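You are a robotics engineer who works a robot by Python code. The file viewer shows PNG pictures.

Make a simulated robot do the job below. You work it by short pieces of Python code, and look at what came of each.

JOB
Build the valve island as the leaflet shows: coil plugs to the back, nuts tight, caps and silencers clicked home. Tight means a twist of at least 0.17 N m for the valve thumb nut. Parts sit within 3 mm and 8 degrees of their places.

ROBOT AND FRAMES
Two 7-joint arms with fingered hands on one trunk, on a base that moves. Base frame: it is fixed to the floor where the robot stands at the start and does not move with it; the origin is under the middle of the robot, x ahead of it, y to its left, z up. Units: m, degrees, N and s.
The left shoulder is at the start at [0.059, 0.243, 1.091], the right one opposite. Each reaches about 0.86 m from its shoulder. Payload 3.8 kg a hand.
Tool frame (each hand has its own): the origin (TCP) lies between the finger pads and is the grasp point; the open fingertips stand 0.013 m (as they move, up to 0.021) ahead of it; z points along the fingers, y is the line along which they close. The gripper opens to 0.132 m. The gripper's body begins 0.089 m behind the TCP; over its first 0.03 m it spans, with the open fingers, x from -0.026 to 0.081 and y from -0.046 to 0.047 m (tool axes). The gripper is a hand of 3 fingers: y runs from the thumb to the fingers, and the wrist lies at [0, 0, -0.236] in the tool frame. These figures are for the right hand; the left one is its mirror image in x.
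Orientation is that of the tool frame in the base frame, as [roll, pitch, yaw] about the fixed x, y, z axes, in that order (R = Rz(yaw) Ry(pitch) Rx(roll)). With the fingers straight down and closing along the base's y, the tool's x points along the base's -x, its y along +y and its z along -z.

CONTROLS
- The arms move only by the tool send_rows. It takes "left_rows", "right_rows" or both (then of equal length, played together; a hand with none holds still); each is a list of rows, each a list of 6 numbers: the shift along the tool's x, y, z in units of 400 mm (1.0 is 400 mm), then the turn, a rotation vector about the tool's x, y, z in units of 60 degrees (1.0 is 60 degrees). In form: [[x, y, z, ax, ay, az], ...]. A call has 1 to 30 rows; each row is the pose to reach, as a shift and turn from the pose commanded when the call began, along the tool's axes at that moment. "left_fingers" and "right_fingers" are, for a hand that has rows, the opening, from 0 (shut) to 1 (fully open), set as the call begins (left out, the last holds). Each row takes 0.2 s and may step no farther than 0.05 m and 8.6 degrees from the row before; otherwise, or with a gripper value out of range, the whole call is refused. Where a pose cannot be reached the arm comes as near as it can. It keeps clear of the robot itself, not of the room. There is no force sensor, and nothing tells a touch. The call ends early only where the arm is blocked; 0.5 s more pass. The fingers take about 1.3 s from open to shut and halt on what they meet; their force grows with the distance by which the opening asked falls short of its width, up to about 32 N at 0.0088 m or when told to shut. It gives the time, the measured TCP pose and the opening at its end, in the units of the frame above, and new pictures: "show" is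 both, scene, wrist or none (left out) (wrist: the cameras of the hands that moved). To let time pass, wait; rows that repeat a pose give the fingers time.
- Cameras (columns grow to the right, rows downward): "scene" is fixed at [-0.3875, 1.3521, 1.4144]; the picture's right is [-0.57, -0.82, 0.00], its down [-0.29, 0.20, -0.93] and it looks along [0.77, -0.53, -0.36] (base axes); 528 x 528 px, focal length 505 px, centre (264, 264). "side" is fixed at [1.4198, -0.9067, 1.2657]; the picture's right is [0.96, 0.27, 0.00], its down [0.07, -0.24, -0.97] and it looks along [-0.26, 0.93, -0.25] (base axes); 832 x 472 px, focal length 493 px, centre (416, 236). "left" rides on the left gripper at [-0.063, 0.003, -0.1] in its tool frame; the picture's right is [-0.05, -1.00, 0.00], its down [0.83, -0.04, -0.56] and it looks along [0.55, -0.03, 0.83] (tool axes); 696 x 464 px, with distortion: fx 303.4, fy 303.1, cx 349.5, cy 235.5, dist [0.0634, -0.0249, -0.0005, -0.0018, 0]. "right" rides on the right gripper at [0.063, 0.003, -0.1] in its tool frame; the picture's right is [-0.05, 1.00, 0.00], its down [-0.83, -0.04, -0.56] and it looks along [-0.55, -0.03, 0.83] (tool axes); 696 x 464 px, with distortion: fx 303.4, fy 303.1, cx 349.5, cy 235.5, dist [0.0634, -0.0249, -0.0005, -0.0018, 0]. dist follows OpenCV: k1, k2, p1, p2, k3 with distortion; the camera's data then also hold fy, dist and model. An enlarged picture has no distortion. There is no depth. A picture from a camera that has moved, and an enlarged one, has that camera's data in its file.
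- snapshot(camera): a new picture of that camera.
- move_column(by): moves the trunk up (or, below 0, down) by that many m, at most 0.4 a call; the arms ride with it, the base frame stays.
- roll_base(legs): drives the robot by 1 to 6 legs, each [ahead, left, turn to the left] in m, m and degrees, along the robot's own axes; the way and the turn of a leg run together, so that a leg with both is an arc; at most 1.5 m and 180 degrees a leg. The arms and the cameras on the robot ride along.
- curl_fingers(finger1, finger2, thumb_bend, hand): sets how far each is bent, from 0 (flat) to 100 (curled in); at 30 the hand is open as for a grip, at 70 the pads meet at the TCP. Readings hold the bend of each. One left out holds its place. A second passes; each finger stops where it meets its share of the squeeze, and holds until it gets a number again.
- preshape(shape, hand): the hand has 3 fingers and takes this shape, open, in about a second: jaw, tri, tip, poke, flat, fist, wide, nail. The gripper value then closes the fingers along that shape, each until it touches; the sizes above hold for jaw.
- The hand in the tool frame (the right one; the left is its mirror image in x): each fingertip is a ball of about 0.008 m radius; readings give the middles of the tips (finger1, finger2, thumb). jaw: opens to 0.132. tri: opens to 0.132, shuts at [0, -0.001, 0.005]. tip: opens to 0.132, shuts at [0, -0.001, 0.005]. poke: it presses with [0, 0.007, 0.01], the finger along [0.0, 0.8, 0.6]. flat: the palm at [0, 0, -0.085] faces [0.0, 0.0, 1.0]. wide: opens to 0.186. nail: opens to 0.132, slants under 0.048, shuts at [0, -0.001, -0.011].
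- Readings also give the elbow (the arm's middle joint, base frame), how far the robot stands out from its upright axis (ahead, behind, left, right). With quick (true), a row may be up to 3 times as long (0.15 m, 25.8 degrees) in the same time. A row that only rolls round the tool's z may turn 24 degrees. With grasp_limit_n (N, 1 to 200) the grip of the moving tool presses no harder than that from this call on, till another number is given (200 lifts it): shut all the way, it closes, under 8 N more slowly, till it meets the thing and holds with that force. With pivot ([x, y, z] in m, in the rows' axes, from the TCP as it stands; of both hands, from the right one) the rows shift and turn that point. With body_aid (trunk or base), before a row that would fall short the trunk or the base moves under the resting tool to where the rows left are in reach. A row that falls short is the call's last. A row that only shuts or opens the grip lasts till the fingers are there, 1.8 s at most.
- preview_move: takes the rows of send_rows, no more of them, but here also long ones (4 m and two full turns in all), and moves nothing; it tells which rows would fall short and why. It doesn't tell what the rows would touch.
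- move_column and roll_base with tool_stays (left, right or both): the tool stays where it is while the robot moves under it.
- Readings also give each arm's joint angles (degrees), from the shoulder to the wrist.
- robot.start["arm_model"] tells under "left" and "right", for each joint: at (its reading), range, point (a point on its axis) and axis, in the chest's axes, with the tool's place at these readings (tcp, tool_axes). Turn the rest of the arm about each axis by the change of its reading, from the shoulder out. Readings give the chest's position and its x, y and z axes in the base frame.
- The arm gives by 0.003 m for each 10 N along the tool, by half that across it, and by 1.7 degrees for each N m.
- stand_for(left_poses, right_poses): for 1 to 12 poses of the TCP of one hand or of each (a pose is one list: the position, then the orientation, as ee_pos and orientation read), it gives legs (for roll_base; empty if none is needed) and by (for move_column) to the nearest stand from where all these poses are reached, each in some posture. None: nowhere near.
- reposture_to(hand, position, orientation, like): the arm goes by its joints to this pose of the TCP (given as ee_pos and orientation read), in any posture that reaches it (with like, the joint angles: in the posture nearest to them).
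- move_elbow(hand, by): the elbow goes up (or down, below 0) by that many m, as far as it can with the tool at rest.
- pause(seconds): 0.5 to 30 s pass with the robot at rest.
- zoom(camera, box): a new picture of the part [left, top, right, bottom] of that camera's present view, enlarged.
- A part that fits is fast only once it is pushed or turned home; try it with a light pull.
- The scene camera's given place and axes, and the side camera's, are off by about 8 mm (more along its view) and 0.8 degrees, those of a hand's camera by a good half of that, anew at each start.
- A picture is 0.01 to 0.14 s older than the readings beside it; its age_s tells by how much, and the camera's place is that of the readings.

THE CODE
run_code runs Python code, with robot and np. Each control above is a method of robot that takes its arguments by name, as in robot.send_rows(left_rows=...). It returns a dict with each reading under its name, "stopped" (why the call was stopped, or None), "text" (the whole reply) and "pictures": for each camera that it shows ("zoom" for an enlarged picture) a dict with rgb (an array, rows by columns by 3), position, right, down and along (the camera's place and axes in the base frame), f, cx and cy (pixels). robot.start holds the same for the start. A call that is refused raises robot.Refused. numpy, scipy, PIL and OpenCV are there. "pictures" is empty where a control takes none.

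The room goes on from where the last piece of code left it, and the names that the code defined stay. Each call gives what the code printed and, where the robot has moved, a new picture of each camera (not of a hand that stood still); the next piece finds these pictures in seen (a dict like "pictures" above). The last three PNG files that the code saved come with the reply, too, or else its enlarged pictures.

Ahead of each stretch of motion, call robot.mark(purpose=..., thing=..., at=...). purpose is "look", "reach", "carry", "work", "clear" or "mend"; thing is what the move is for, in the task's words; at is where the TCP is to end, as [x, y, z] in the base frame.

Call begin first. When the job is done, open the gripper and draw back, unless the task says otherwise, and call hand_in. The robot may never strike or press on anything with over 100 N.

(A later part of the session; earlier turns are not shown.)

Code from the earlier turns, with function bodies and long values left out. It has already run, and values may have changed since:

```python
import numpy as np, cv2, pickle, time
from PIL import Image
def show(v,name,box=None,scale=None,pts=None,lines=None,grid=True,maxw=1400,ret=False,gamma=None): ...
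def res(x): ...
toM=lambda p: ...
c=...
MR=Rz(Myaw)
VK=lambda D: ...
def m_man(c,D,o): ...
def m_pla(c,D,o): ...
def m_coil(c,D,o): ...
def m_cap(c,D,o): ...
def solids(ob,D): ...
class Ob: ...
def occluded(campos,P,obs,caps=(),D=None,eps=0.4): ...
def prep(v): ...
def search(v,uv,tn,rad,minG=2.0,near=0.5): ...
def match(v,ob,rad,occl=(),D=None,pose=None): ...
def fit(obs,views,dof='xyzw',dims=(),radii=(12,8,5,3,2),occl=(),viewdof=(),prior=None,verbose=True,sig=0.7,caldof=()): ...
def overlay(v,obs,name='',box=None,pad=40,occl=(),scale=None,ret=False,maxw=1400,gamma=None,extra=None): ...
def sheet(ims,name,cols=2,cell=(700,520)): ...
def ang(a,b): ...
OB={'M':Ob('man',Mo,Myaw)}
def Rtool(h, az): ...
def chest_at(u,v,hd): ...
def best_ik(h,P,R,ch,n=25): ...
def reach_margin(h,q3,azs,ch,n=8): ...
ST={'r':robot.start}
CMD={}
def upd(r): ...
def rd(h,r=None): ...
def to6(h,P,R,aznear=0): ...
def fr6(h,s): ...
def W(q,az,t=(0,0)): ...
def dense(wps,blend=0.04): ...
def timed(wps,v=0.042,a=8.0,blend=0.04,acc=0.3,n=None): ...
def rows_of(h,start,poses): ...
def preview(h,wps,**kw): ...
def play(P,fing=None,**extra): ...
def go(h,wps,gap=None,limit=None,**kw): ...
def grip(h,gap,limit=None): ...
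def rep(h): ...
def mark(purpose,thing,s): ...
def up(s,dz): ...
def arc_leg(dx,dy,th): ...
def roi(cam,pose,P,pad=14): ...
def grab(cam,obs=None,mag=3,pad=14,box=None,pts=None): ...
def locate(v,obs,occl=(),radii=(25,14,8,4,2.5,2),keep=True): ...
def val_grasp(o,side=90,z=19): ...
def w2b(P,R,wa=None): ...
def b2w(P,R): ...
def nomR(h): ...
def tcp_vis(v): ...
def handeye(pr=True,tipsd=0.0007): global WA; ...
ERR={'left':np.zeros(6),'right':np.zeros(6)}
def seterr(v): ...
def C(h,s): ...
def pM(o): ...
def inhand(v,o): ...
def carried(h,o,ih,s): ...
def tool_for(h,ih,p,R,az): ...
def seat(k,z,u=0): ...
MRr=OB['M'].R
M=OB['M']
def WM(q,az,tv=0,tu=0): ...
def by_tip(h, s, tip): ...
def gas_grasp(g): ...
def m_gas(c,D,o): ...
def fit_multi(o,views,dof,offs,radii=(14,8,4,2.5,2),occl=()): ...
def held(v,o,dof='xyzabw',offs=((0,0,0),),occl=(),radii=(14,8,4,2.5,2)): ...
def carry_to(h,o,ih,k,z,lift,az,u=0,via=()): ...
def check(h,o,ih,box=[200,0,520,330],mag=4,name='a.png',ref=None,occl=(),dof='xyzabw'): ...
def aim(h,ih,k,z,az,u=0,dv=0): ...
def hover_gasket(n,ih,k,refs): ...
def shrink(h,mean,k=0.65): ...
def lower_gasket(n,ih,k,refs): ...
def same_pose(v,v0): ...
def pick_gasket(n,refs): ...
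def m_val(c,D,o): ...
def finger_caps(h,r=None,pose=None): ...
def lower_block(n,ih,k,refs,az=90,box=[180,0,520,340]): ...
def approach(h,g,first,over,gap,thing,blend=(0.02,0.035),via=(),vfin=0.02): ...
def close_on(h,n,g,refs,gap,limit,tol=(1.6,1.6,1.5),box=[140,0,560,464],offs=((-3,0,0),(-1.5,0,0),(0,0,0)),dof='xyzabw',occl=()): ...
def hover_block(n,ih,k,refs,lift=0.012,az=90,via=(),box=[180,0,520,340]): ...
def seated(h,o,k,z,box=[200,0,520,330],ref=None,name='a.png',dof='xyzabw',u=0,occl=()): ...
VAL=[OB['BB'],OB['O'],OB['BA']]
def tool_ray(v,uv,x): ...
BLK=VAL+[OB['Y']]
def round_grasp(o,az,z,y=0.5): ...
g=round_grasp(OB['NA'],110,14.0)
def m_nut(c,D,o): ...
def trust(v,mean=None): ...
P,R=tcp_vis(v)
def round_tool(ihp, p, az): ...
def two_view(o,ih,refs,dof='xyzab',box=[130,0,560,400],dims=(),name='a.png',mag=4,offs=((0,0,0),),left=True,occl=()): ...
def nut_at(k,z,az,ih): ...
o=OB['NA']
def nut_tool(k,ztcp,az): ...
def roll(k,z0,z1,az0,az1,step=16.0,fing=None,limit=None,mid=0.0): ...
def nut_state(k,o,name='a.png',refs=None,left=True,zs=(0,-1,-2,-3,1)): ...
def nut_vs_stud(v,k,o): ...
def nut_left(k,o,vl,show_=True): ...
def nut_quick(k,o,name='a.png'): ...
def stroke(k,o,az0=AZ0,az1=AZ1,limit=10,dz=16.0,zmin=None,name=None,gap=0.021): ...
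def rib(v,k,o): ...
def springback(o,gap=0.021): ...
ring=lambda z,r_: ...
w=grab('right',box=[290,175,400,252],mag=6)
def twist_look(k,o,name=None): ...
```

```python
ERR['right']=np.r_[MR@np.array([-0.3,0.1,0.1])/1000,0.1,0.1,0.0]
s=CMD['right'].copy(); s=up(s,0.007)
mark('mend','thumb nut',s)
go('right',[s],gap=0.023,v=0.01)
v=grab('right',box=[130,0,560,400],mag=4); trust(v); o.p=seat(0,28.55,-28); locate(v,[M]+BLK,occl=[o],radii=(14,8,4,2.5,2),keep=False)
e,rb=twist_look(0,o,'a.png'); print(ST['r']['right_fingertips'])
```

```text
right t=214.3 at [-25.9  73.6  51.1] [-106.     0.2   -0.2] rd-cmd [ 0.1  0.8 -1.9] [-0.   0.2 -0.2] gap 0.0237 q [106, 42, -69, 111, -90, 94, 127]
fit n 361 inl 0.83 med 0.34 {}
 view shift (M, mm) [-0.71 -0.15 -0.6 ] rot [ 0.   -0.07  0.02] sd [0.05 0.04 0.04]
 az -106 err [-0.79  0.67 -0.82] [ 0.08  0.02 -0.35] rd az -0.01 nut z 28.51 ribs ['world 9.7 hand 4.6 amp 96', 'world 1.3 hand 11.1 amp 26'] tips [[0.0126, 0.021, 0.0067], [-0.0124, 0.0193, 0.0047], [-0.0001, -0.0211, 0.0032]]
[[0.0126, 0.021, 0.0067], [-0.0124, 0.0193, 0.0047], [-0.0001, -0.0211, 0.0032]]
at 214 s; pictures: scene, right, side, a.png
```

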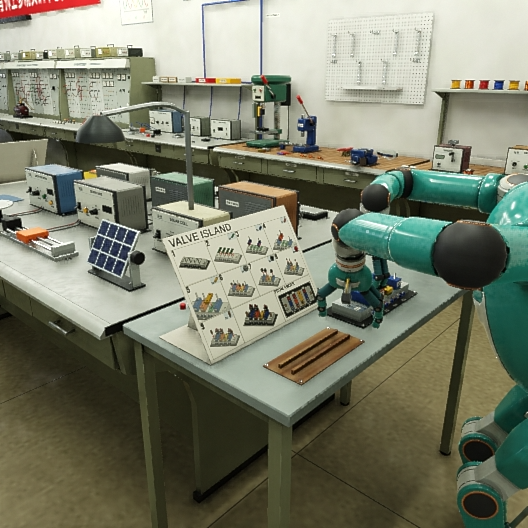

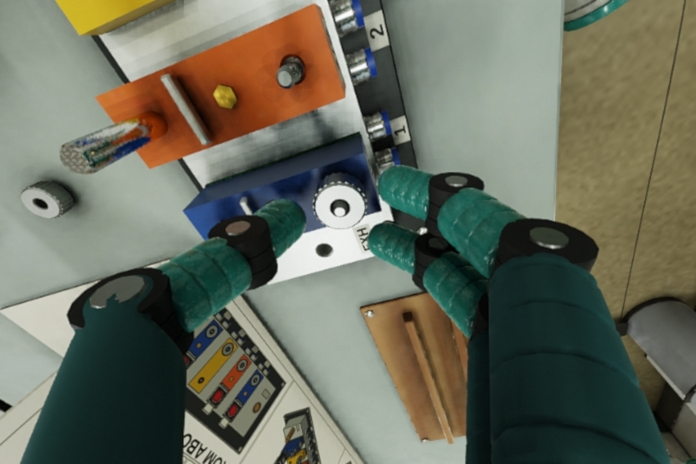

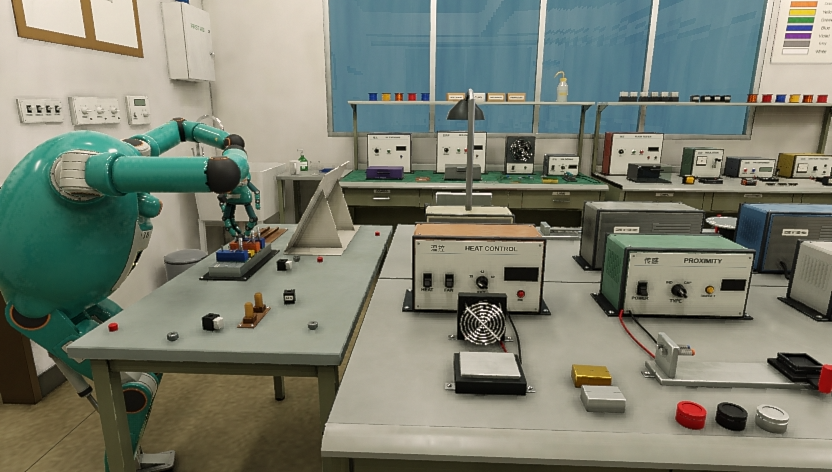

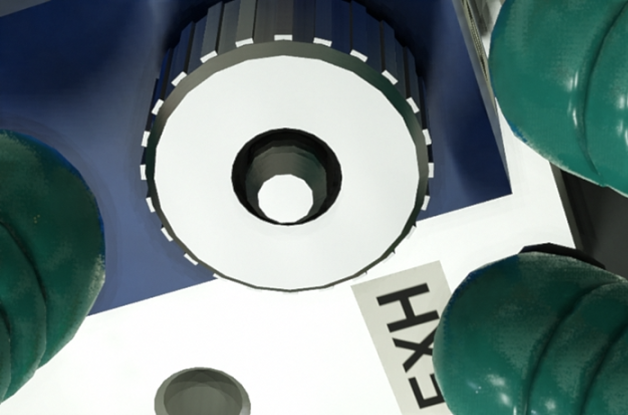

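```python
ERR['right']=np.r_[MR@np.array([-0.6,0.5,-0.5])/1000,0.1,0.05,-0.2]
s=nut_tool(0,44.2,-106); s[3:]=CMD['right'][3:]
mark('mend','thumb nut',s)
go('right',[s],v=0.006)
def unwrap(k,o):
    v=grab('right',box=[130,0,560,400],mag=3); trust(v)
    fit([M]+BLK,[v],'',viewdof=[0],radii=(14,8,4,2.5,2,2),occl=[o],verbose=False)
    s=to6('right',*tcp_vis(v),CMD['right'][3]); e=s-CMD['right']
    w=grab('right',box=[290,170,400,247],mag=6); same_pose(w,v)
    c=o.copy(); c.o=dict(skip=('ns','nb')); fit([c],[w],'xy',radii=(10,6,3,2),verbose=False)
    th=np.radians(np.arange(-180,180,0.25)); zz=np.linspace(14.5,5,40)
    P=c.p+np.stack([10.75*np.cos(th)[None]+0*zz[:,None],10.75*np.sin(th)[None]+0*zz[:,None],zz[:,None]+0*th[None]],-1)@MRr.T/1000
    uv=w.proj(P).astype(np.float32); im=cv2.remap(w.img,uv[...,0],uv[...,1],cv2.INTER_LINEAR)
    print(' az',round(s[3],2),'err',np.round(e[:3]@MR*1000,2),np.round(e[3:],2),'z',round(M.l(s[:3])[2],2),'tips',w.tips.tolist())
    return im,s[3],w
def strips(L,name='a.png'):
    a0=L[0][1]; i0=int((a0+180)*4); idx=np.arange(i0-200,i0+200)%1440
    ims=[]
    for im,az,w in L:
        x=im[:,idx].astype(np.float32); x=np.clip(255*(x/np.percentile(x,97))**0.7,0,255).astype(np.uint8); x=cv2.resize(x,None,fx=3,fy=3,interpolation=cv2.INTER_CUBIC)
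        for d in range(0,400,20): cv2.line(x,(d*3,0),(d*3,8),(255,0,0),1)
        ims.append(x)
    w=L[-1][2]; big=np.zeros((460,1200,3),np.uint8); t=w.img[:460,:1200]; big[:t.shape[0],:t.shape[1]]=t
    Image.fromarray(np.vstack(ims+[big])).save(name)
L=[unwrap(0,o)]
mark('work','thumb nut',s)
grip('right',0,limit=32)
L.append(unwrap(0,o)); strips(L)
```

```text
right t=215.6 at [-25.8  71.   42.6] [-106.     0.1   -0.2] rd-cmd [-0.5 -0.4 -2.4] [-0.   0.1 -0.2] gap 0.0236 q [105, 42, -69, 111, -91, 93, 127]
 az -105.87 err [-0.58 -0.09 -0.02] [ 0.13 -0.   -0.32] z 44.68 tips [[0.0125, 0.02, 0.0065], [-0.0124, 0.0193, 0.0047], [-0.0001, -0.0211, 0.0032]]
right t=217.4 at [-27.4  71.1  42.2] [-106.     0.1   -0.2] rd-cmd [-2.  -0.4 -2.8] [-0.   0.1 -0.2] gap 0.0114 q [105, 43, -69, 111, -91, 93, 127]
 az -105.86 err [-0.28 -0.05 -0.89] [ 0.14 -0.   -0.23] z 43.81 tips [[0.0121, 0.0129, 0.005], [-0.0117, 0.012, 0.0052], [0.0001, -0.0142, 0.0025]]
at 217 s; pictures: scene, right, side, a.png
```

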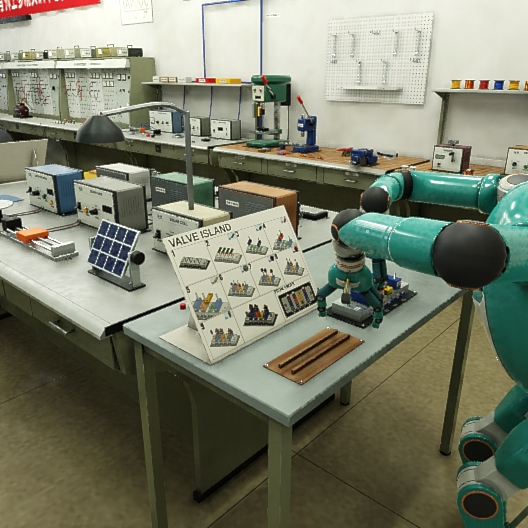

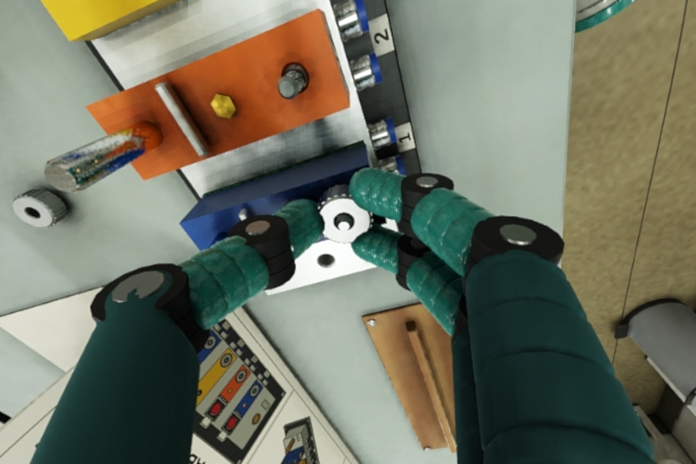

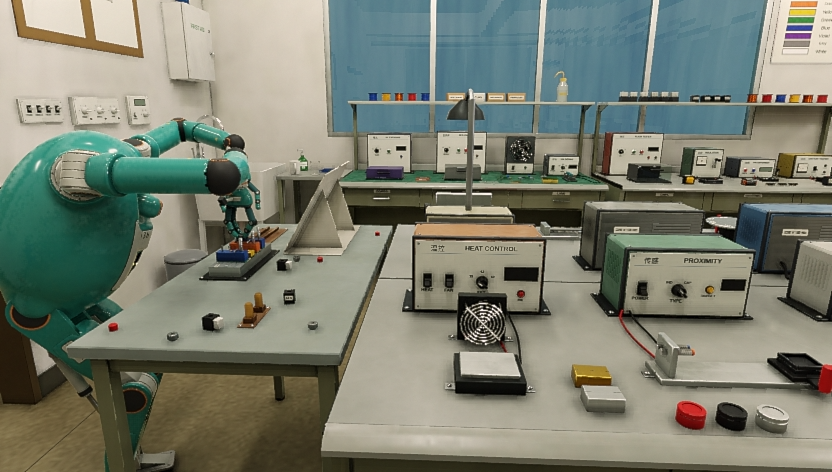

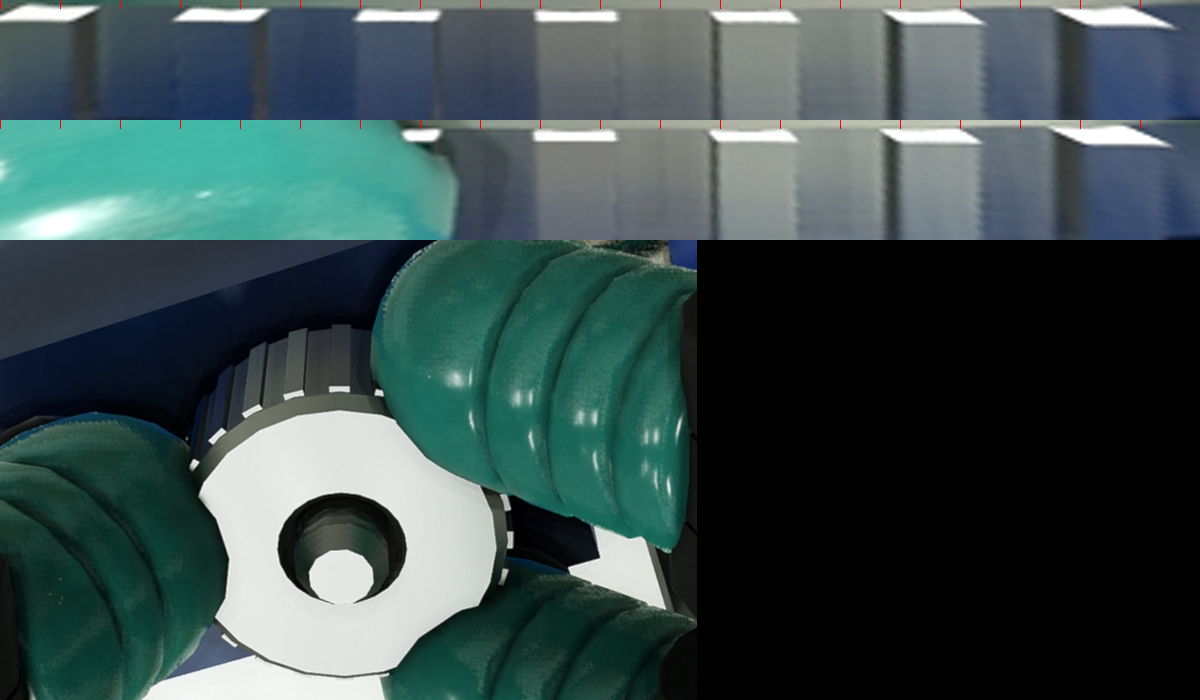

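```python
zc=M.l(CMD['right'][:3]+ERR['right'][:3])[2]
roll(0,zc,zc,-106,-112,step=6); ST['az']=-112
L.append(unwrap(0,o)); strips(L)
```

```text
right t=218.3 at [-25.9  70.6  42.9] [-111.8   -0.1    0.2] rd-cmd [-0.6 -0.7 -2.1] [ 0.2 -0.1  0.2] gap 0.0113 q [105, 43, -69, 111, -90, 93, 133]
 az -111.37 err [-0.57 -0.59 -0.63] [ 0.63 -0.02 -0.  ] z 44.07 tips [[0.0117, 0.012, 0.0044], [-0.0123, 0.0126, 0.0047], [0.0001, -0.0142, 0.0025]]
at 218 s; pictures: scene, right, side, a.png
```

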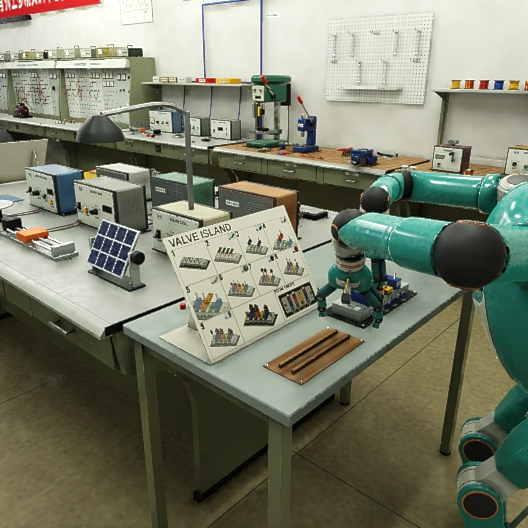

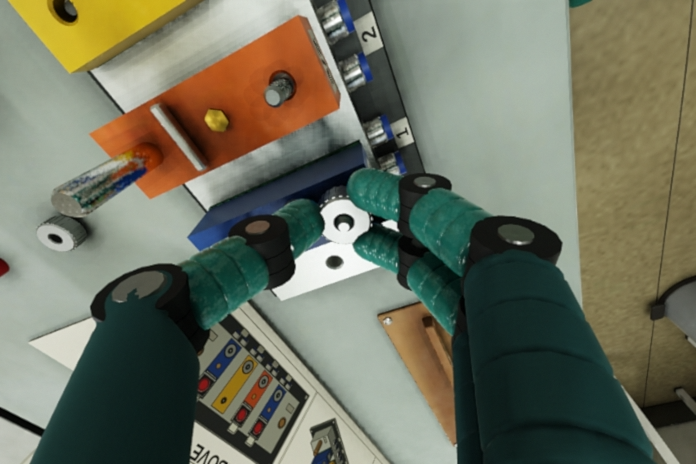

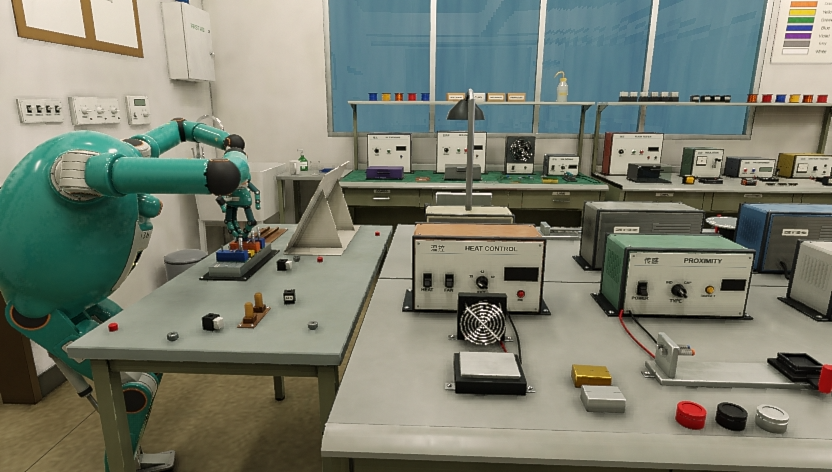

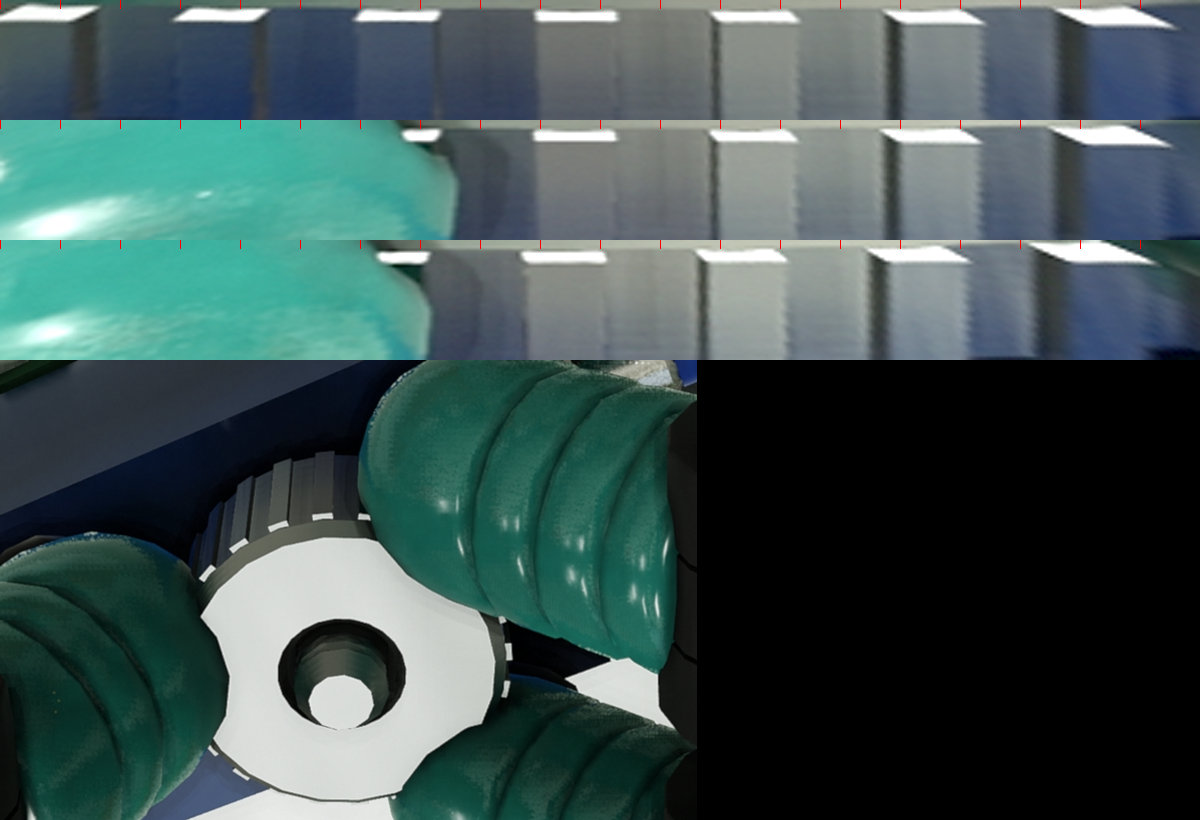

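```python
roll(0,zc,zc,-112,-120,step=8); ST['az']=-120
L.append(unwrap(0,o)); strips(L)
```

```text
right t=219.1 at [-26.1  70.3  42.9] [-119.5   -0.1    0.3] rd-cmd [-0.7 -0.7 -2.1] [ 0.5 -0.1  0.3] gap 0.0112 q [105, 43, -69, 111, -90, 93, 140]
 az -118.88 err [-0.63 -0.48 -0.63] [ 1.12 -0.09  0.26] z 44.07 tips [[0.0117, 0.012, 0.0044], [-0.0123, 0.0126, 0.0047], [0.0001, -0.0142, 0.0025]]
at 219 s; pictures: scene, right, side, a.png
```

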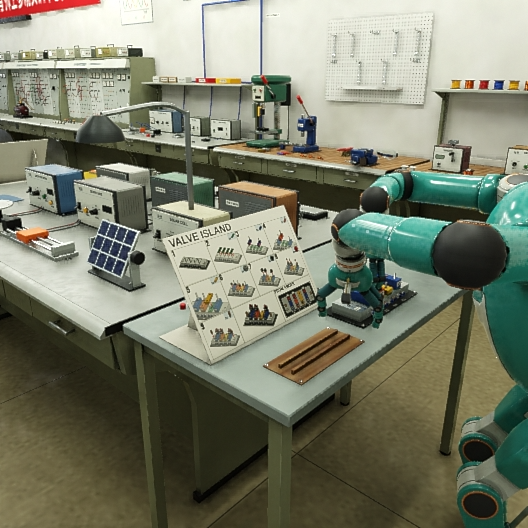

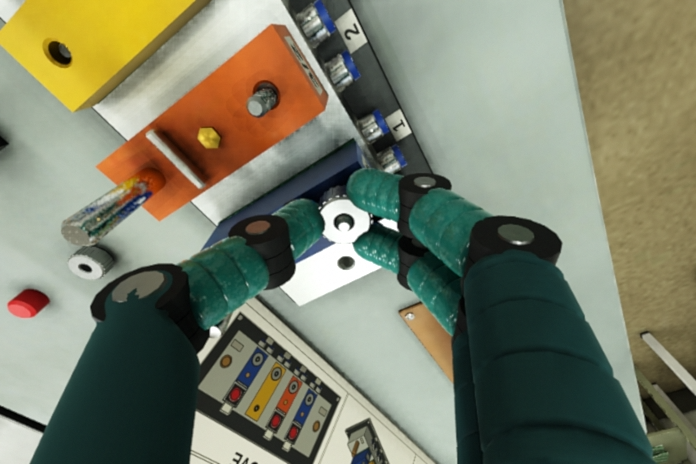

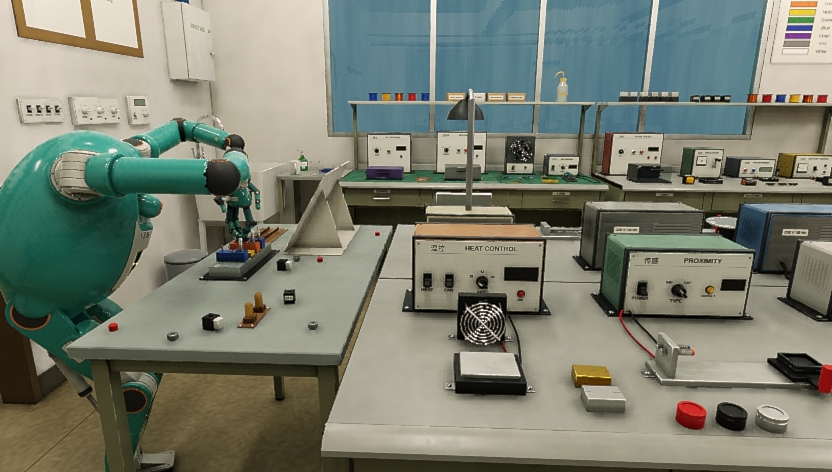

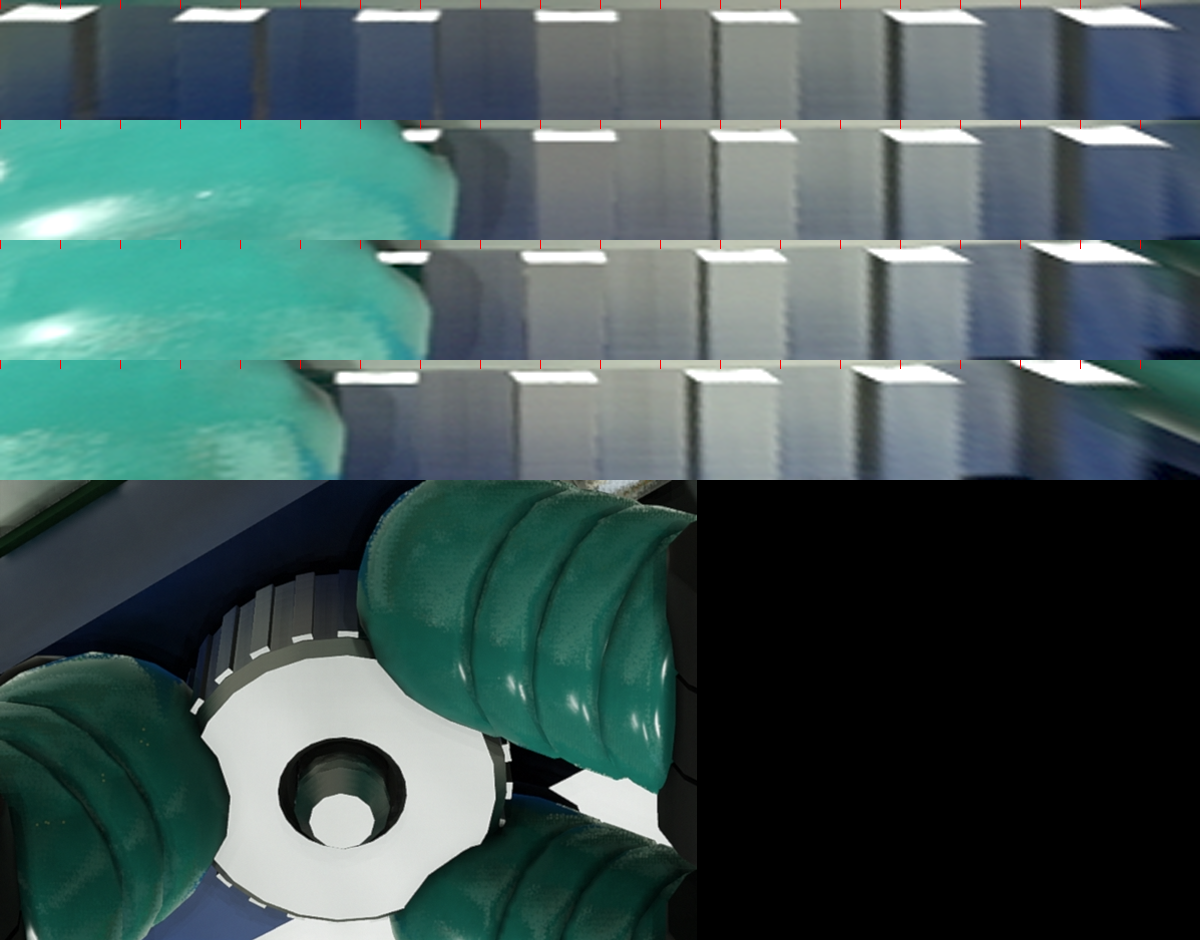

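```python
mark('clear','thumb nut',CMD['right'])
vB=springback(o,gap=0.023)
L.append(unwrap(0,o)); strips(L)
print(pM(o)); print({k:pM(OB[k]) for k in ('NB','ND','NC','CA','CB','CC','KA','KB','KC')})
```

```text
right t=221.0 at [-26.2  70.3  43. ] [-119.9   -0.     0.3] rd-cmd [-0.8 -0.7 -2. ] [ 0.1 -0.   0.3] gap 0.024 q [105, 43, -69, 111, -90, 93, 141]
 spring-back mm [-0.12  0.08  0.47] deg [-0.082 -0.368  0.116] -> twist 0.05 Nm
 az -119.85 err [-0.8  -0.49 -0.12] [ 0.15 -0.06  0.19] z 44.58 tips [[0.0123, 0.0191, 0.0053], [-0.0126, 0.0182, 0.0053], [-0.0001, -0.0207, 0.0039]]
([-28.0, 72.0, 28.51], [0.0, 0.0, 0.0])
{'NB': ([51.37, -509.42, -33.74], [0.0, 0.0, -12.98]), 'ND': ([154.68, 43.41, -33.74], [0.0, 0.0, -12.98]), 'NC': ([327.11, -439.9, -33.74], [0.0, 0.0, -12.98]), 'CA': ([107.07, -451.58, -34.35], [0.0, 0.0, -16.08]), 'CB': ([233.09, -294.75, -34.44], [0.0, 0.0, 100.55]), 'CC': ([137.06, -43.27, -34.47], [0.0, 0.0, -3.67]), 'KA': ([-101.06, -470.91, -33.74], [0.0, 0.0, -12.98]), 'KB': ([228.96, 43.09, -33.74], [0.0, 0.0, -12.98]), 'KC': ([368.25, 382.48, -33.74], [0.0, 0.0, -12.98])}
at 221 s; pictures: scene, right, side, a.png
```

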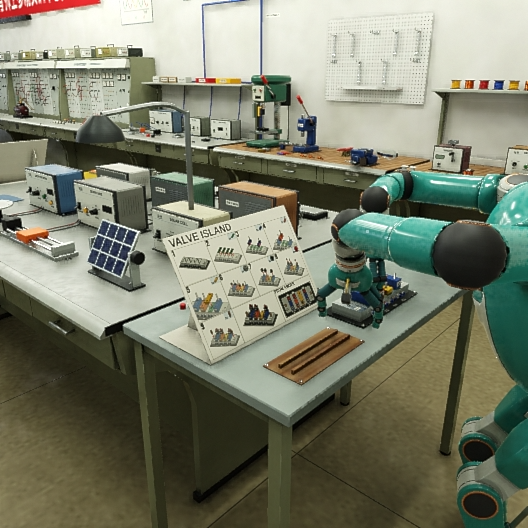

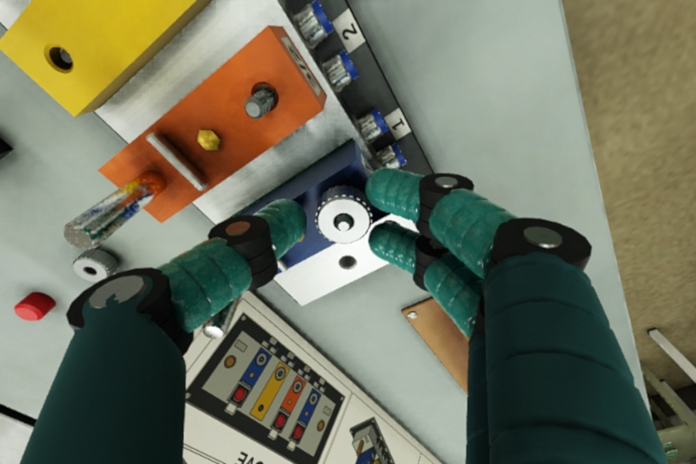

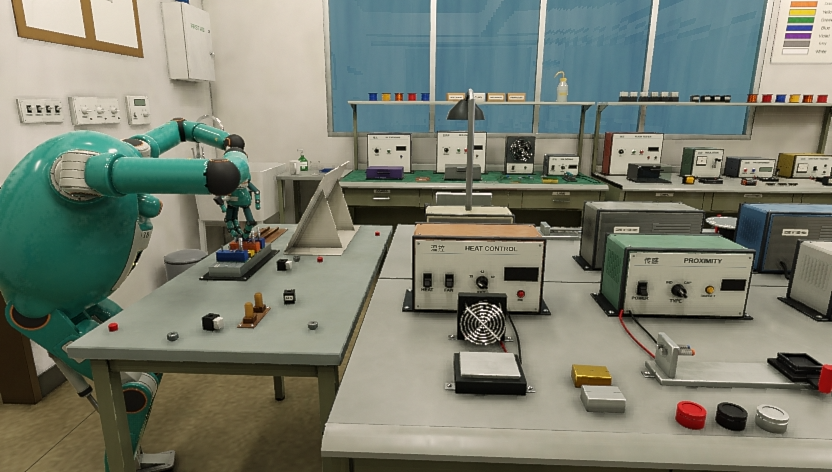

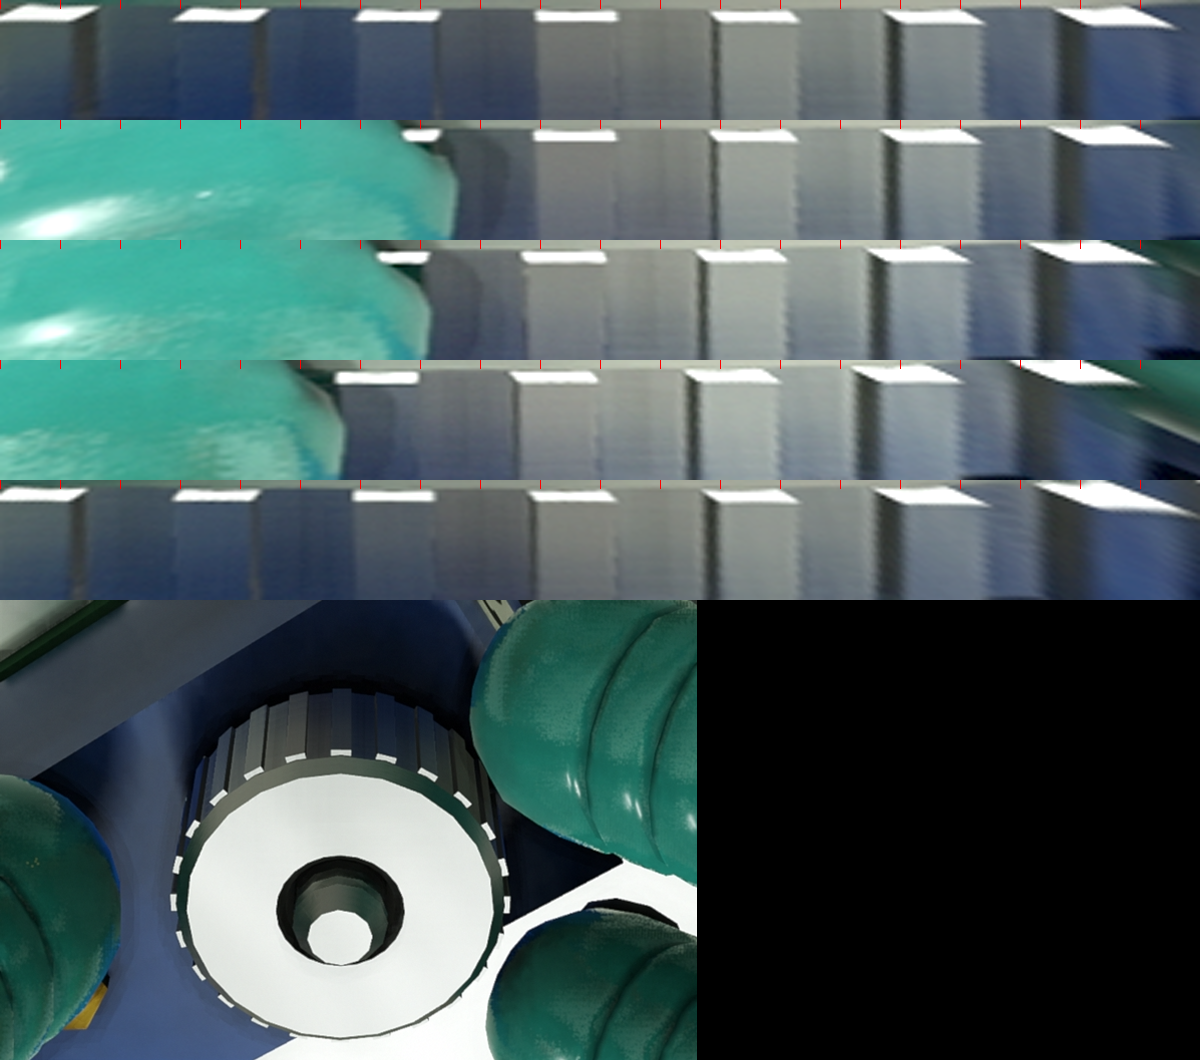

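```python
o=OB['NA']; o.p=seat(0,28.5,-28); BB.o['nut']=True; M.o['nut']=(0,)
NUTS=[OB['NA']]
ND=OB['ND']
v=grab('right',box=[20,0,560,464],mag=3); trust(v); locate(v,[M]+BLK,occl=NUTS,radii=(10,5,3,2),keep=False)
c=ND.copy(); fit([c],[v],'xy',radii=(8,4,3,2)); print(pM(c),pM(ND))
overlay(v,[c,OB['KB']],'a.png',pad=120,maxw=900)
ERR['right']=np.r_[MR@np.array([-0.6,-0.1,0.1])/1000,0,0,0.05]
g=round_grasp(ND,0,16); print(toM(g[:3])*1000)
W=[WM([-26,70,72],-116),WM([10,62,100],-80),WM([95,46,100],-20),up(C('right',g),0.055),C('right',g)]
preview('right',W,blend=[0.015,0.03,0.04,0.03])
P=timed([CMD['right']]+W,blend=[0.015,0.03,0.04,0.03],v=[0.03,0.042,0.042,0.042,0.02])
print(np.round(np.c_[[M.l(p[:3]) for p in P],P[:,3]],0))
```

```text
Traceback (most recent call last):
  File "code99", line 1, in <module>
    o=OB['NA']; o.p=seat(0,28.5,-28); BB.o['nut']=True; M.o['nut']=(0,)
                                      ^^
NameError: name 'BB' is not defined
at 221 s; pictures: none, as the robot has not moved
```

```python
print(M.o,[b.o for b in BLK],[pM(b) for b in BLK])
VAL[0].o['nut']=True; M.o['nut']=(0,)
NUTS=[OB['NA']]
ND=OB['ND']
v=grab('right',box=[20,0,560,464],mag=3); trust(v); locate(v,[M]+BLK,occl=NUTS,radii=(10,5,3,2),keep=False)
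c=ND.copy(); fit([c],[v],'xy',radii=(8,4,3,2)); print(pM(c),pM(ND))
overlay(v,[c,OB['KB']],'a.png',pad=120,maxw=900)
ERR['right']=np.r_[MR@np.array([-0.6,-0.1,0.1])/1000,0,0,0.05]
g=round_grasp(ND,0,16); print(toM(g[:3])*1000)
W=[WM([-26,70,72],-116),WM([10,62,100],-80),WM([95,46,100],-20),up(C('right',g),0.055),C('right',g)]
preview('right',W,blend=[0.015,0.03,0.04,0.03])
P=timed([CMD['right']]+W,blend=[0.015,0.03,0.04,0.03],v=[0.03,0.042,0.042,0.042,0.02])
print(np.round(np.c_[[M.l(p[:3]) for p in P],P[:,3]],0))
```

```text
{'covered': [3, 2, 1, 0], 'z0': {3: 29, 2: 15, 1: 29, 0: 29}} [{}, {}, {}, {}] [([-0.45, 72.45, 2.8], [0.0, 0.0, -0.24]), ([-0.23, 23.42, 2.8], [0.0, 0.0, 0.12]), ([-0.43, -71.54, 2.8], [0.0, 0.0, -0.16]), ([-0.17, -23.36, 2.92], [0.02, -0.18, 0.08])]
fit n 425 inl 0.93 med 0.28 {}
 view shift (M, mm) [ 0.56 -1.19 -0.41] rot [ 0.04 -0.05  0.02] sd [0.05 0.04 0.03]
fit n 86 inl 0.97 med 0.25 {}
([154.5, 43.47, -33.74], [0.0, 0.0, -12.98]) ([154.68, 43.41, -33.74], [0.0, 0.0, -12.98])
[154.6238  43.9813 -17.4   ]
right 20 every row is in reach
right fingertips at the last pose, as now bent (base frame): [[0.675, 0.414, 0.812], [0.652, 0.409, 0.812], [0.655, 0.45, 0.813]]
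[[ -25.   71.   51. -119.]
 [ -25.   70.   66. -116.]
 [ -20.   69.   75. -110.]
 [ -13.   67.   82. -103.]
 [  -5.   65.   88.  -95.]
 [   4.   63.   93.  -87.]
 [  13.   62.   97.  -79.]
 [  23.   60.   99.  -71.]
 [  33.   58.  100.  -63.]
 [  44.   56.  100.  -56.]
 [  56.   53.  100.  -48.]
 [  67.   51.   99.  -40.]
 [  79.   49.   97.  -32.]
 [  93.   48.   93.  -24.]
 [ 108.   46.   84.  -16.]
 [ 129.   45.   65.   -9.]
 [ 146.   44.   44.   -3.]
 [ 154.   44.   25.   -1.]
 [ 155.   44.    5.    0.]
 [ 155.   44.  -12.    0.]
 [ 155.   44.  -18.    0.]]
at 221 s; pictures: scene, side, a.png
```

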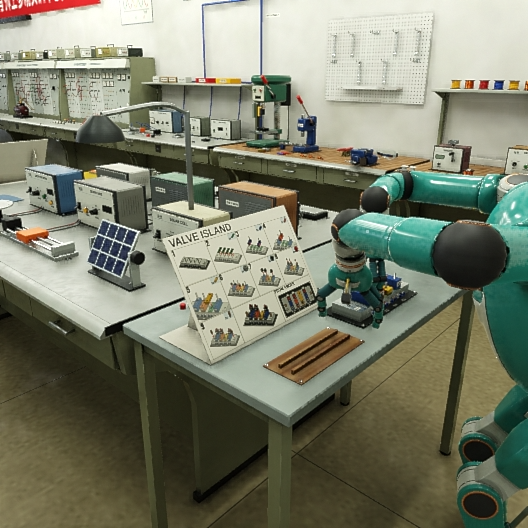

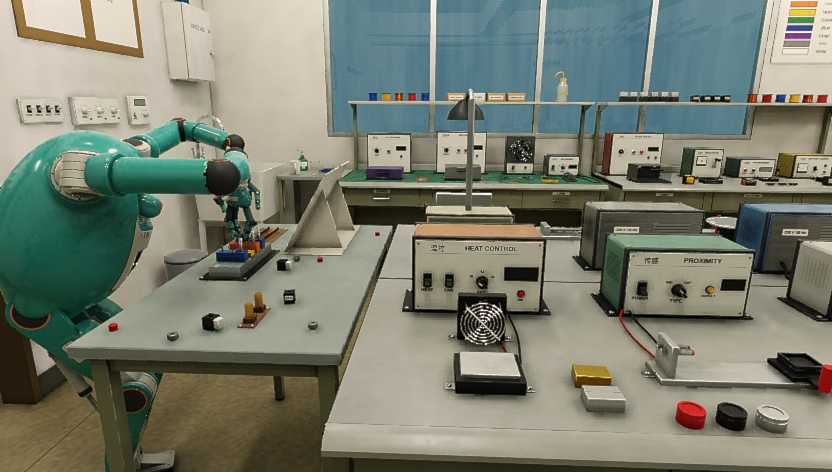

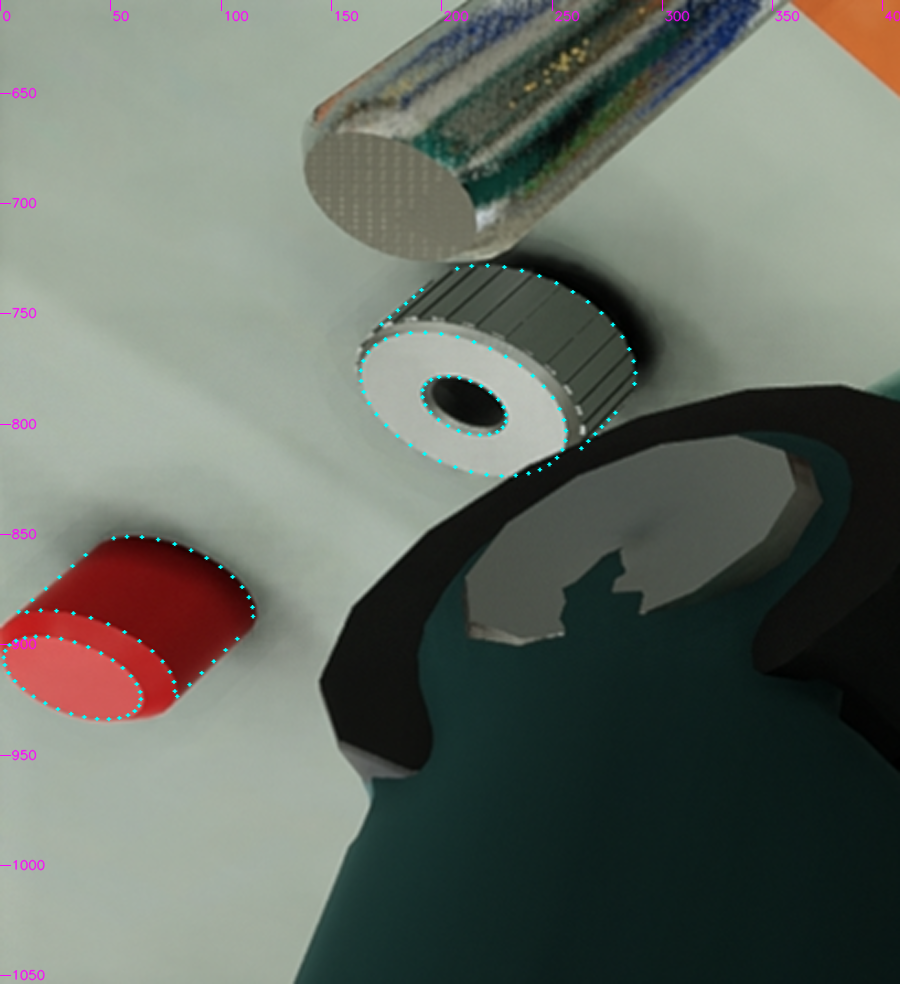

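```python
ND.p=c.p.copy(); g=round_grasp(ND,0,16)
W=[WM([-26,70,74],-116),WM([10,62,102],-80),WM([95,46,100],-20),up(C('right',g),0.055),C('right',g)]
mark('reach','thumb nut',g)
go('right',W,gap=0.031,blend=[0.015,0.03,0.04,0.03],v=[0.03,0.042,0.042,0.042,0.02])
def round_look(h,o,refs=(),name='a.png',dof='xy',box=[130,0,560,464]):
    v=grab(h,box=box,mag=3); trust(v)
    locate(v,list(refs)+[o],radii=(14,8,4,2.5,2),keep=False) if len(refs) else None
    w=grab(h,box=[262,150,436,266],mag=4); same_pose(w,v); c=o.copy(); fit([c],[w],dof,radii=(20,10,5,3,2))
    ih=inhand(w,c); s=to6(h,*tcp_vis(w),CMD[h][3])
    print(' part',pM(c)[0],'in hand',np.round(ih[0]*1000,2),'tcp',np.round(M.l(s[:3]),2),'err',np.round((s-CMD[h])[:3]@MR*1000,2),np.round((s-CMD[h])[3:],2),'tips',w.tips.tolist())
    if name: overlay(w,[c],name,box=[0,0,9999,9999],scale=1)
    return w,c,ih,s
w,c,ih,s=round_look('right',ND,[M]+BLK+[OB['CC']])
```

```text
right t=225.6 at [153.8  45.8 -19.2] [-0.2  0.3  0.1] rd-cmd [-1.3  1.6 -1.7] [-0.2  0.3  0.1] gap 0.0323 q [98, 44, -68, 79, -97, 88, -14]
fit n 173 inl 0.90 med 0.33 {}
 view shift (M, mm) [-1.4  -0.82 -1.57] rot [ 0.08  0.   -0.14] sd [0.03 0.09 0.11]
fit n 85 inl 0.99 med 0.39 {}
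 part [154.53, 43.47, -33.74] in hand [ 0.09  1.86 15.42] tcp [154.44  45.22 -18.3 ] err [-0.66  1.15 -0.46] [-0.34  0.44  0.1 ] tips [[0.0118, 0.0238, 0.0047], [-0.0112, 0.0228, 0.0046], [-0.0003, -0.0244, 0.0038]]
at 226 s; pictures: scene, right, side, a.png
```

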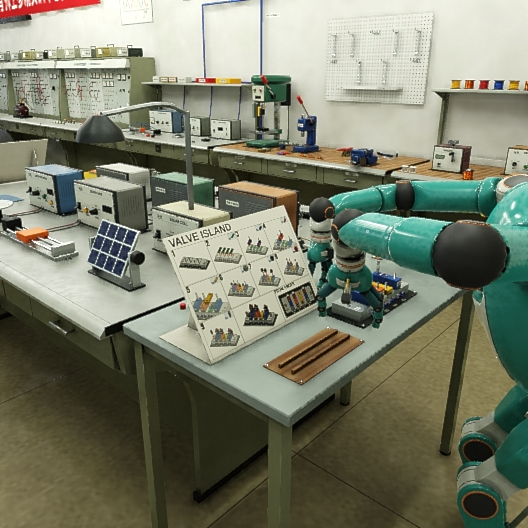

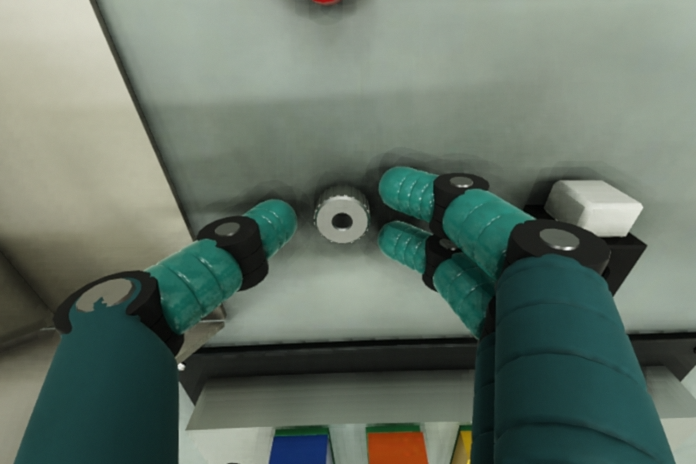

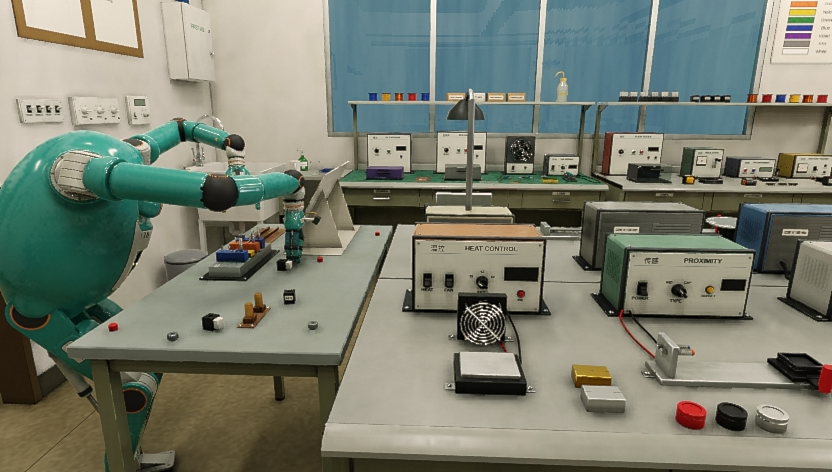

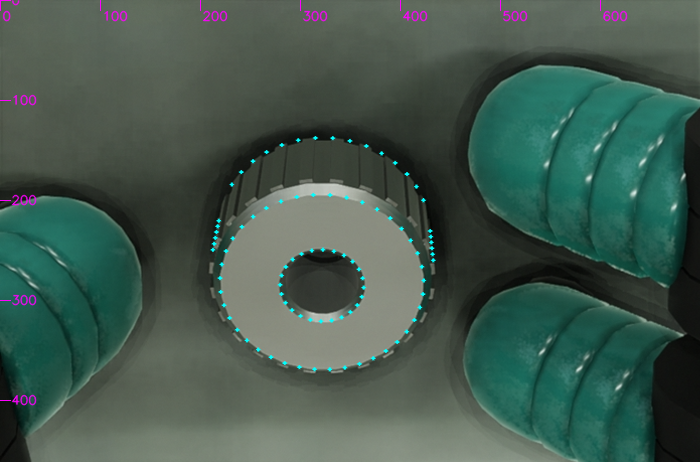

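```python
grip('right',0,limit=8)
w0=w
w=grab('right',box=[262,150,436,266],mag=4); same_pose(w,w0); c=ND.copy(); ih=held(w,c,'xyz',radii=(14,8,4,2.5,2)); overlay(w,[c],'a.png',box=[0,0,9999,9999],scale=1)
ERR['right']=np.r_[MR@np.array([-0.6,0.1,0.1])/1000,0,0,0.05]
tg=nut_at(2,36,178,ih); print(M.l(tg[:3]))
W=[up(CMD['right'],0.05),WM([120,35,104],15),WM([40,0,110],100),up(tg,0.05)-np.r_[0,0,0,8,0,0],tg]
preview('right',W,blend=[0.02,0.04,0.04,0.025])
P=timed([CMD['right']]+W,blend=[0.02,0.04,0.04,0.025],v=[0.025,0.042,0.042,0.042,0.015])
print(np.round(np.c_[[M.l(p[:3]) for p in P],P[:,3]],0))
```

```text
right t=226.9 at [153.8  45.8 -18.9] [-0.2  0.3  0.1] rd-cmd [-1.3  1.6 -1.4] [-0.2  0.3  0.1] gap 0.0131 q [98, 44, -68, 79, -97, 88, -14]
fit n 67 inl 0.90 med 0.35
 part ([154.72, 42.62, -33.85], [0.0, 0.0, -12.98]) in hand [ 0.28  2.71 15.52] [179.56   0.05  12.57]
 tips in part [[14.6, -10.3, 11.7], [-9.2, -16.0, 10.2], [-3.6, 16.2, 11.8]]
[-27.2152 -26.8231  51.4213]
right 27 every row is in reach
right fingertips at the last pose, as now bent (base frame): [[0.482, 0.334, 0.881], [0.506, 0.338, 0.881], [0.5, 0.306, 0.882]]
[[155.  44. -12.   0.]
 [155.  44.   6.   0.]
 [153.  44.  30.   1.]
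 [143.  41.  57.   5.]
 [128.  37.  83.  13.]
 [118.  33.  93.  20.]
 [109.  30.  99.  28.]
 [101.  27. 103.  36.]
 [ 93.  23. 105.  44.]
 [ 86.  20. 107.  51.]
 [ 79.  17. 107.  59.]
 [ 71.  14. 108.  67.]
 [ 64.  11. 108.  74.]
 [ 57.   7. 108.  82.]
 [ 49.   4. 108.  90.]
 [ 42.   1. 108.  98.]
 [ 35.  -2. 108. 105.]
 [ 27.  -5. 108. 113.]
 [ 20.  -8. 107. 121.]
 [ 13. -11. 106. 129.]
 [  5. -14. 106. 136.]
 [ -2. -17. 105. 144.]
 [-10. -20. 103. 152.]
 [-17. -23. 100. 160.]
 [-23. -25.  94. 167.]
 [-26. -27.  85. 172.]
 [-27. -27.  71. 175.]
 [-27. -27.  57. 177.]
 [-27. -27.  51. 178.]]
at 227 s; pictures: scene, right, side, a.png
```

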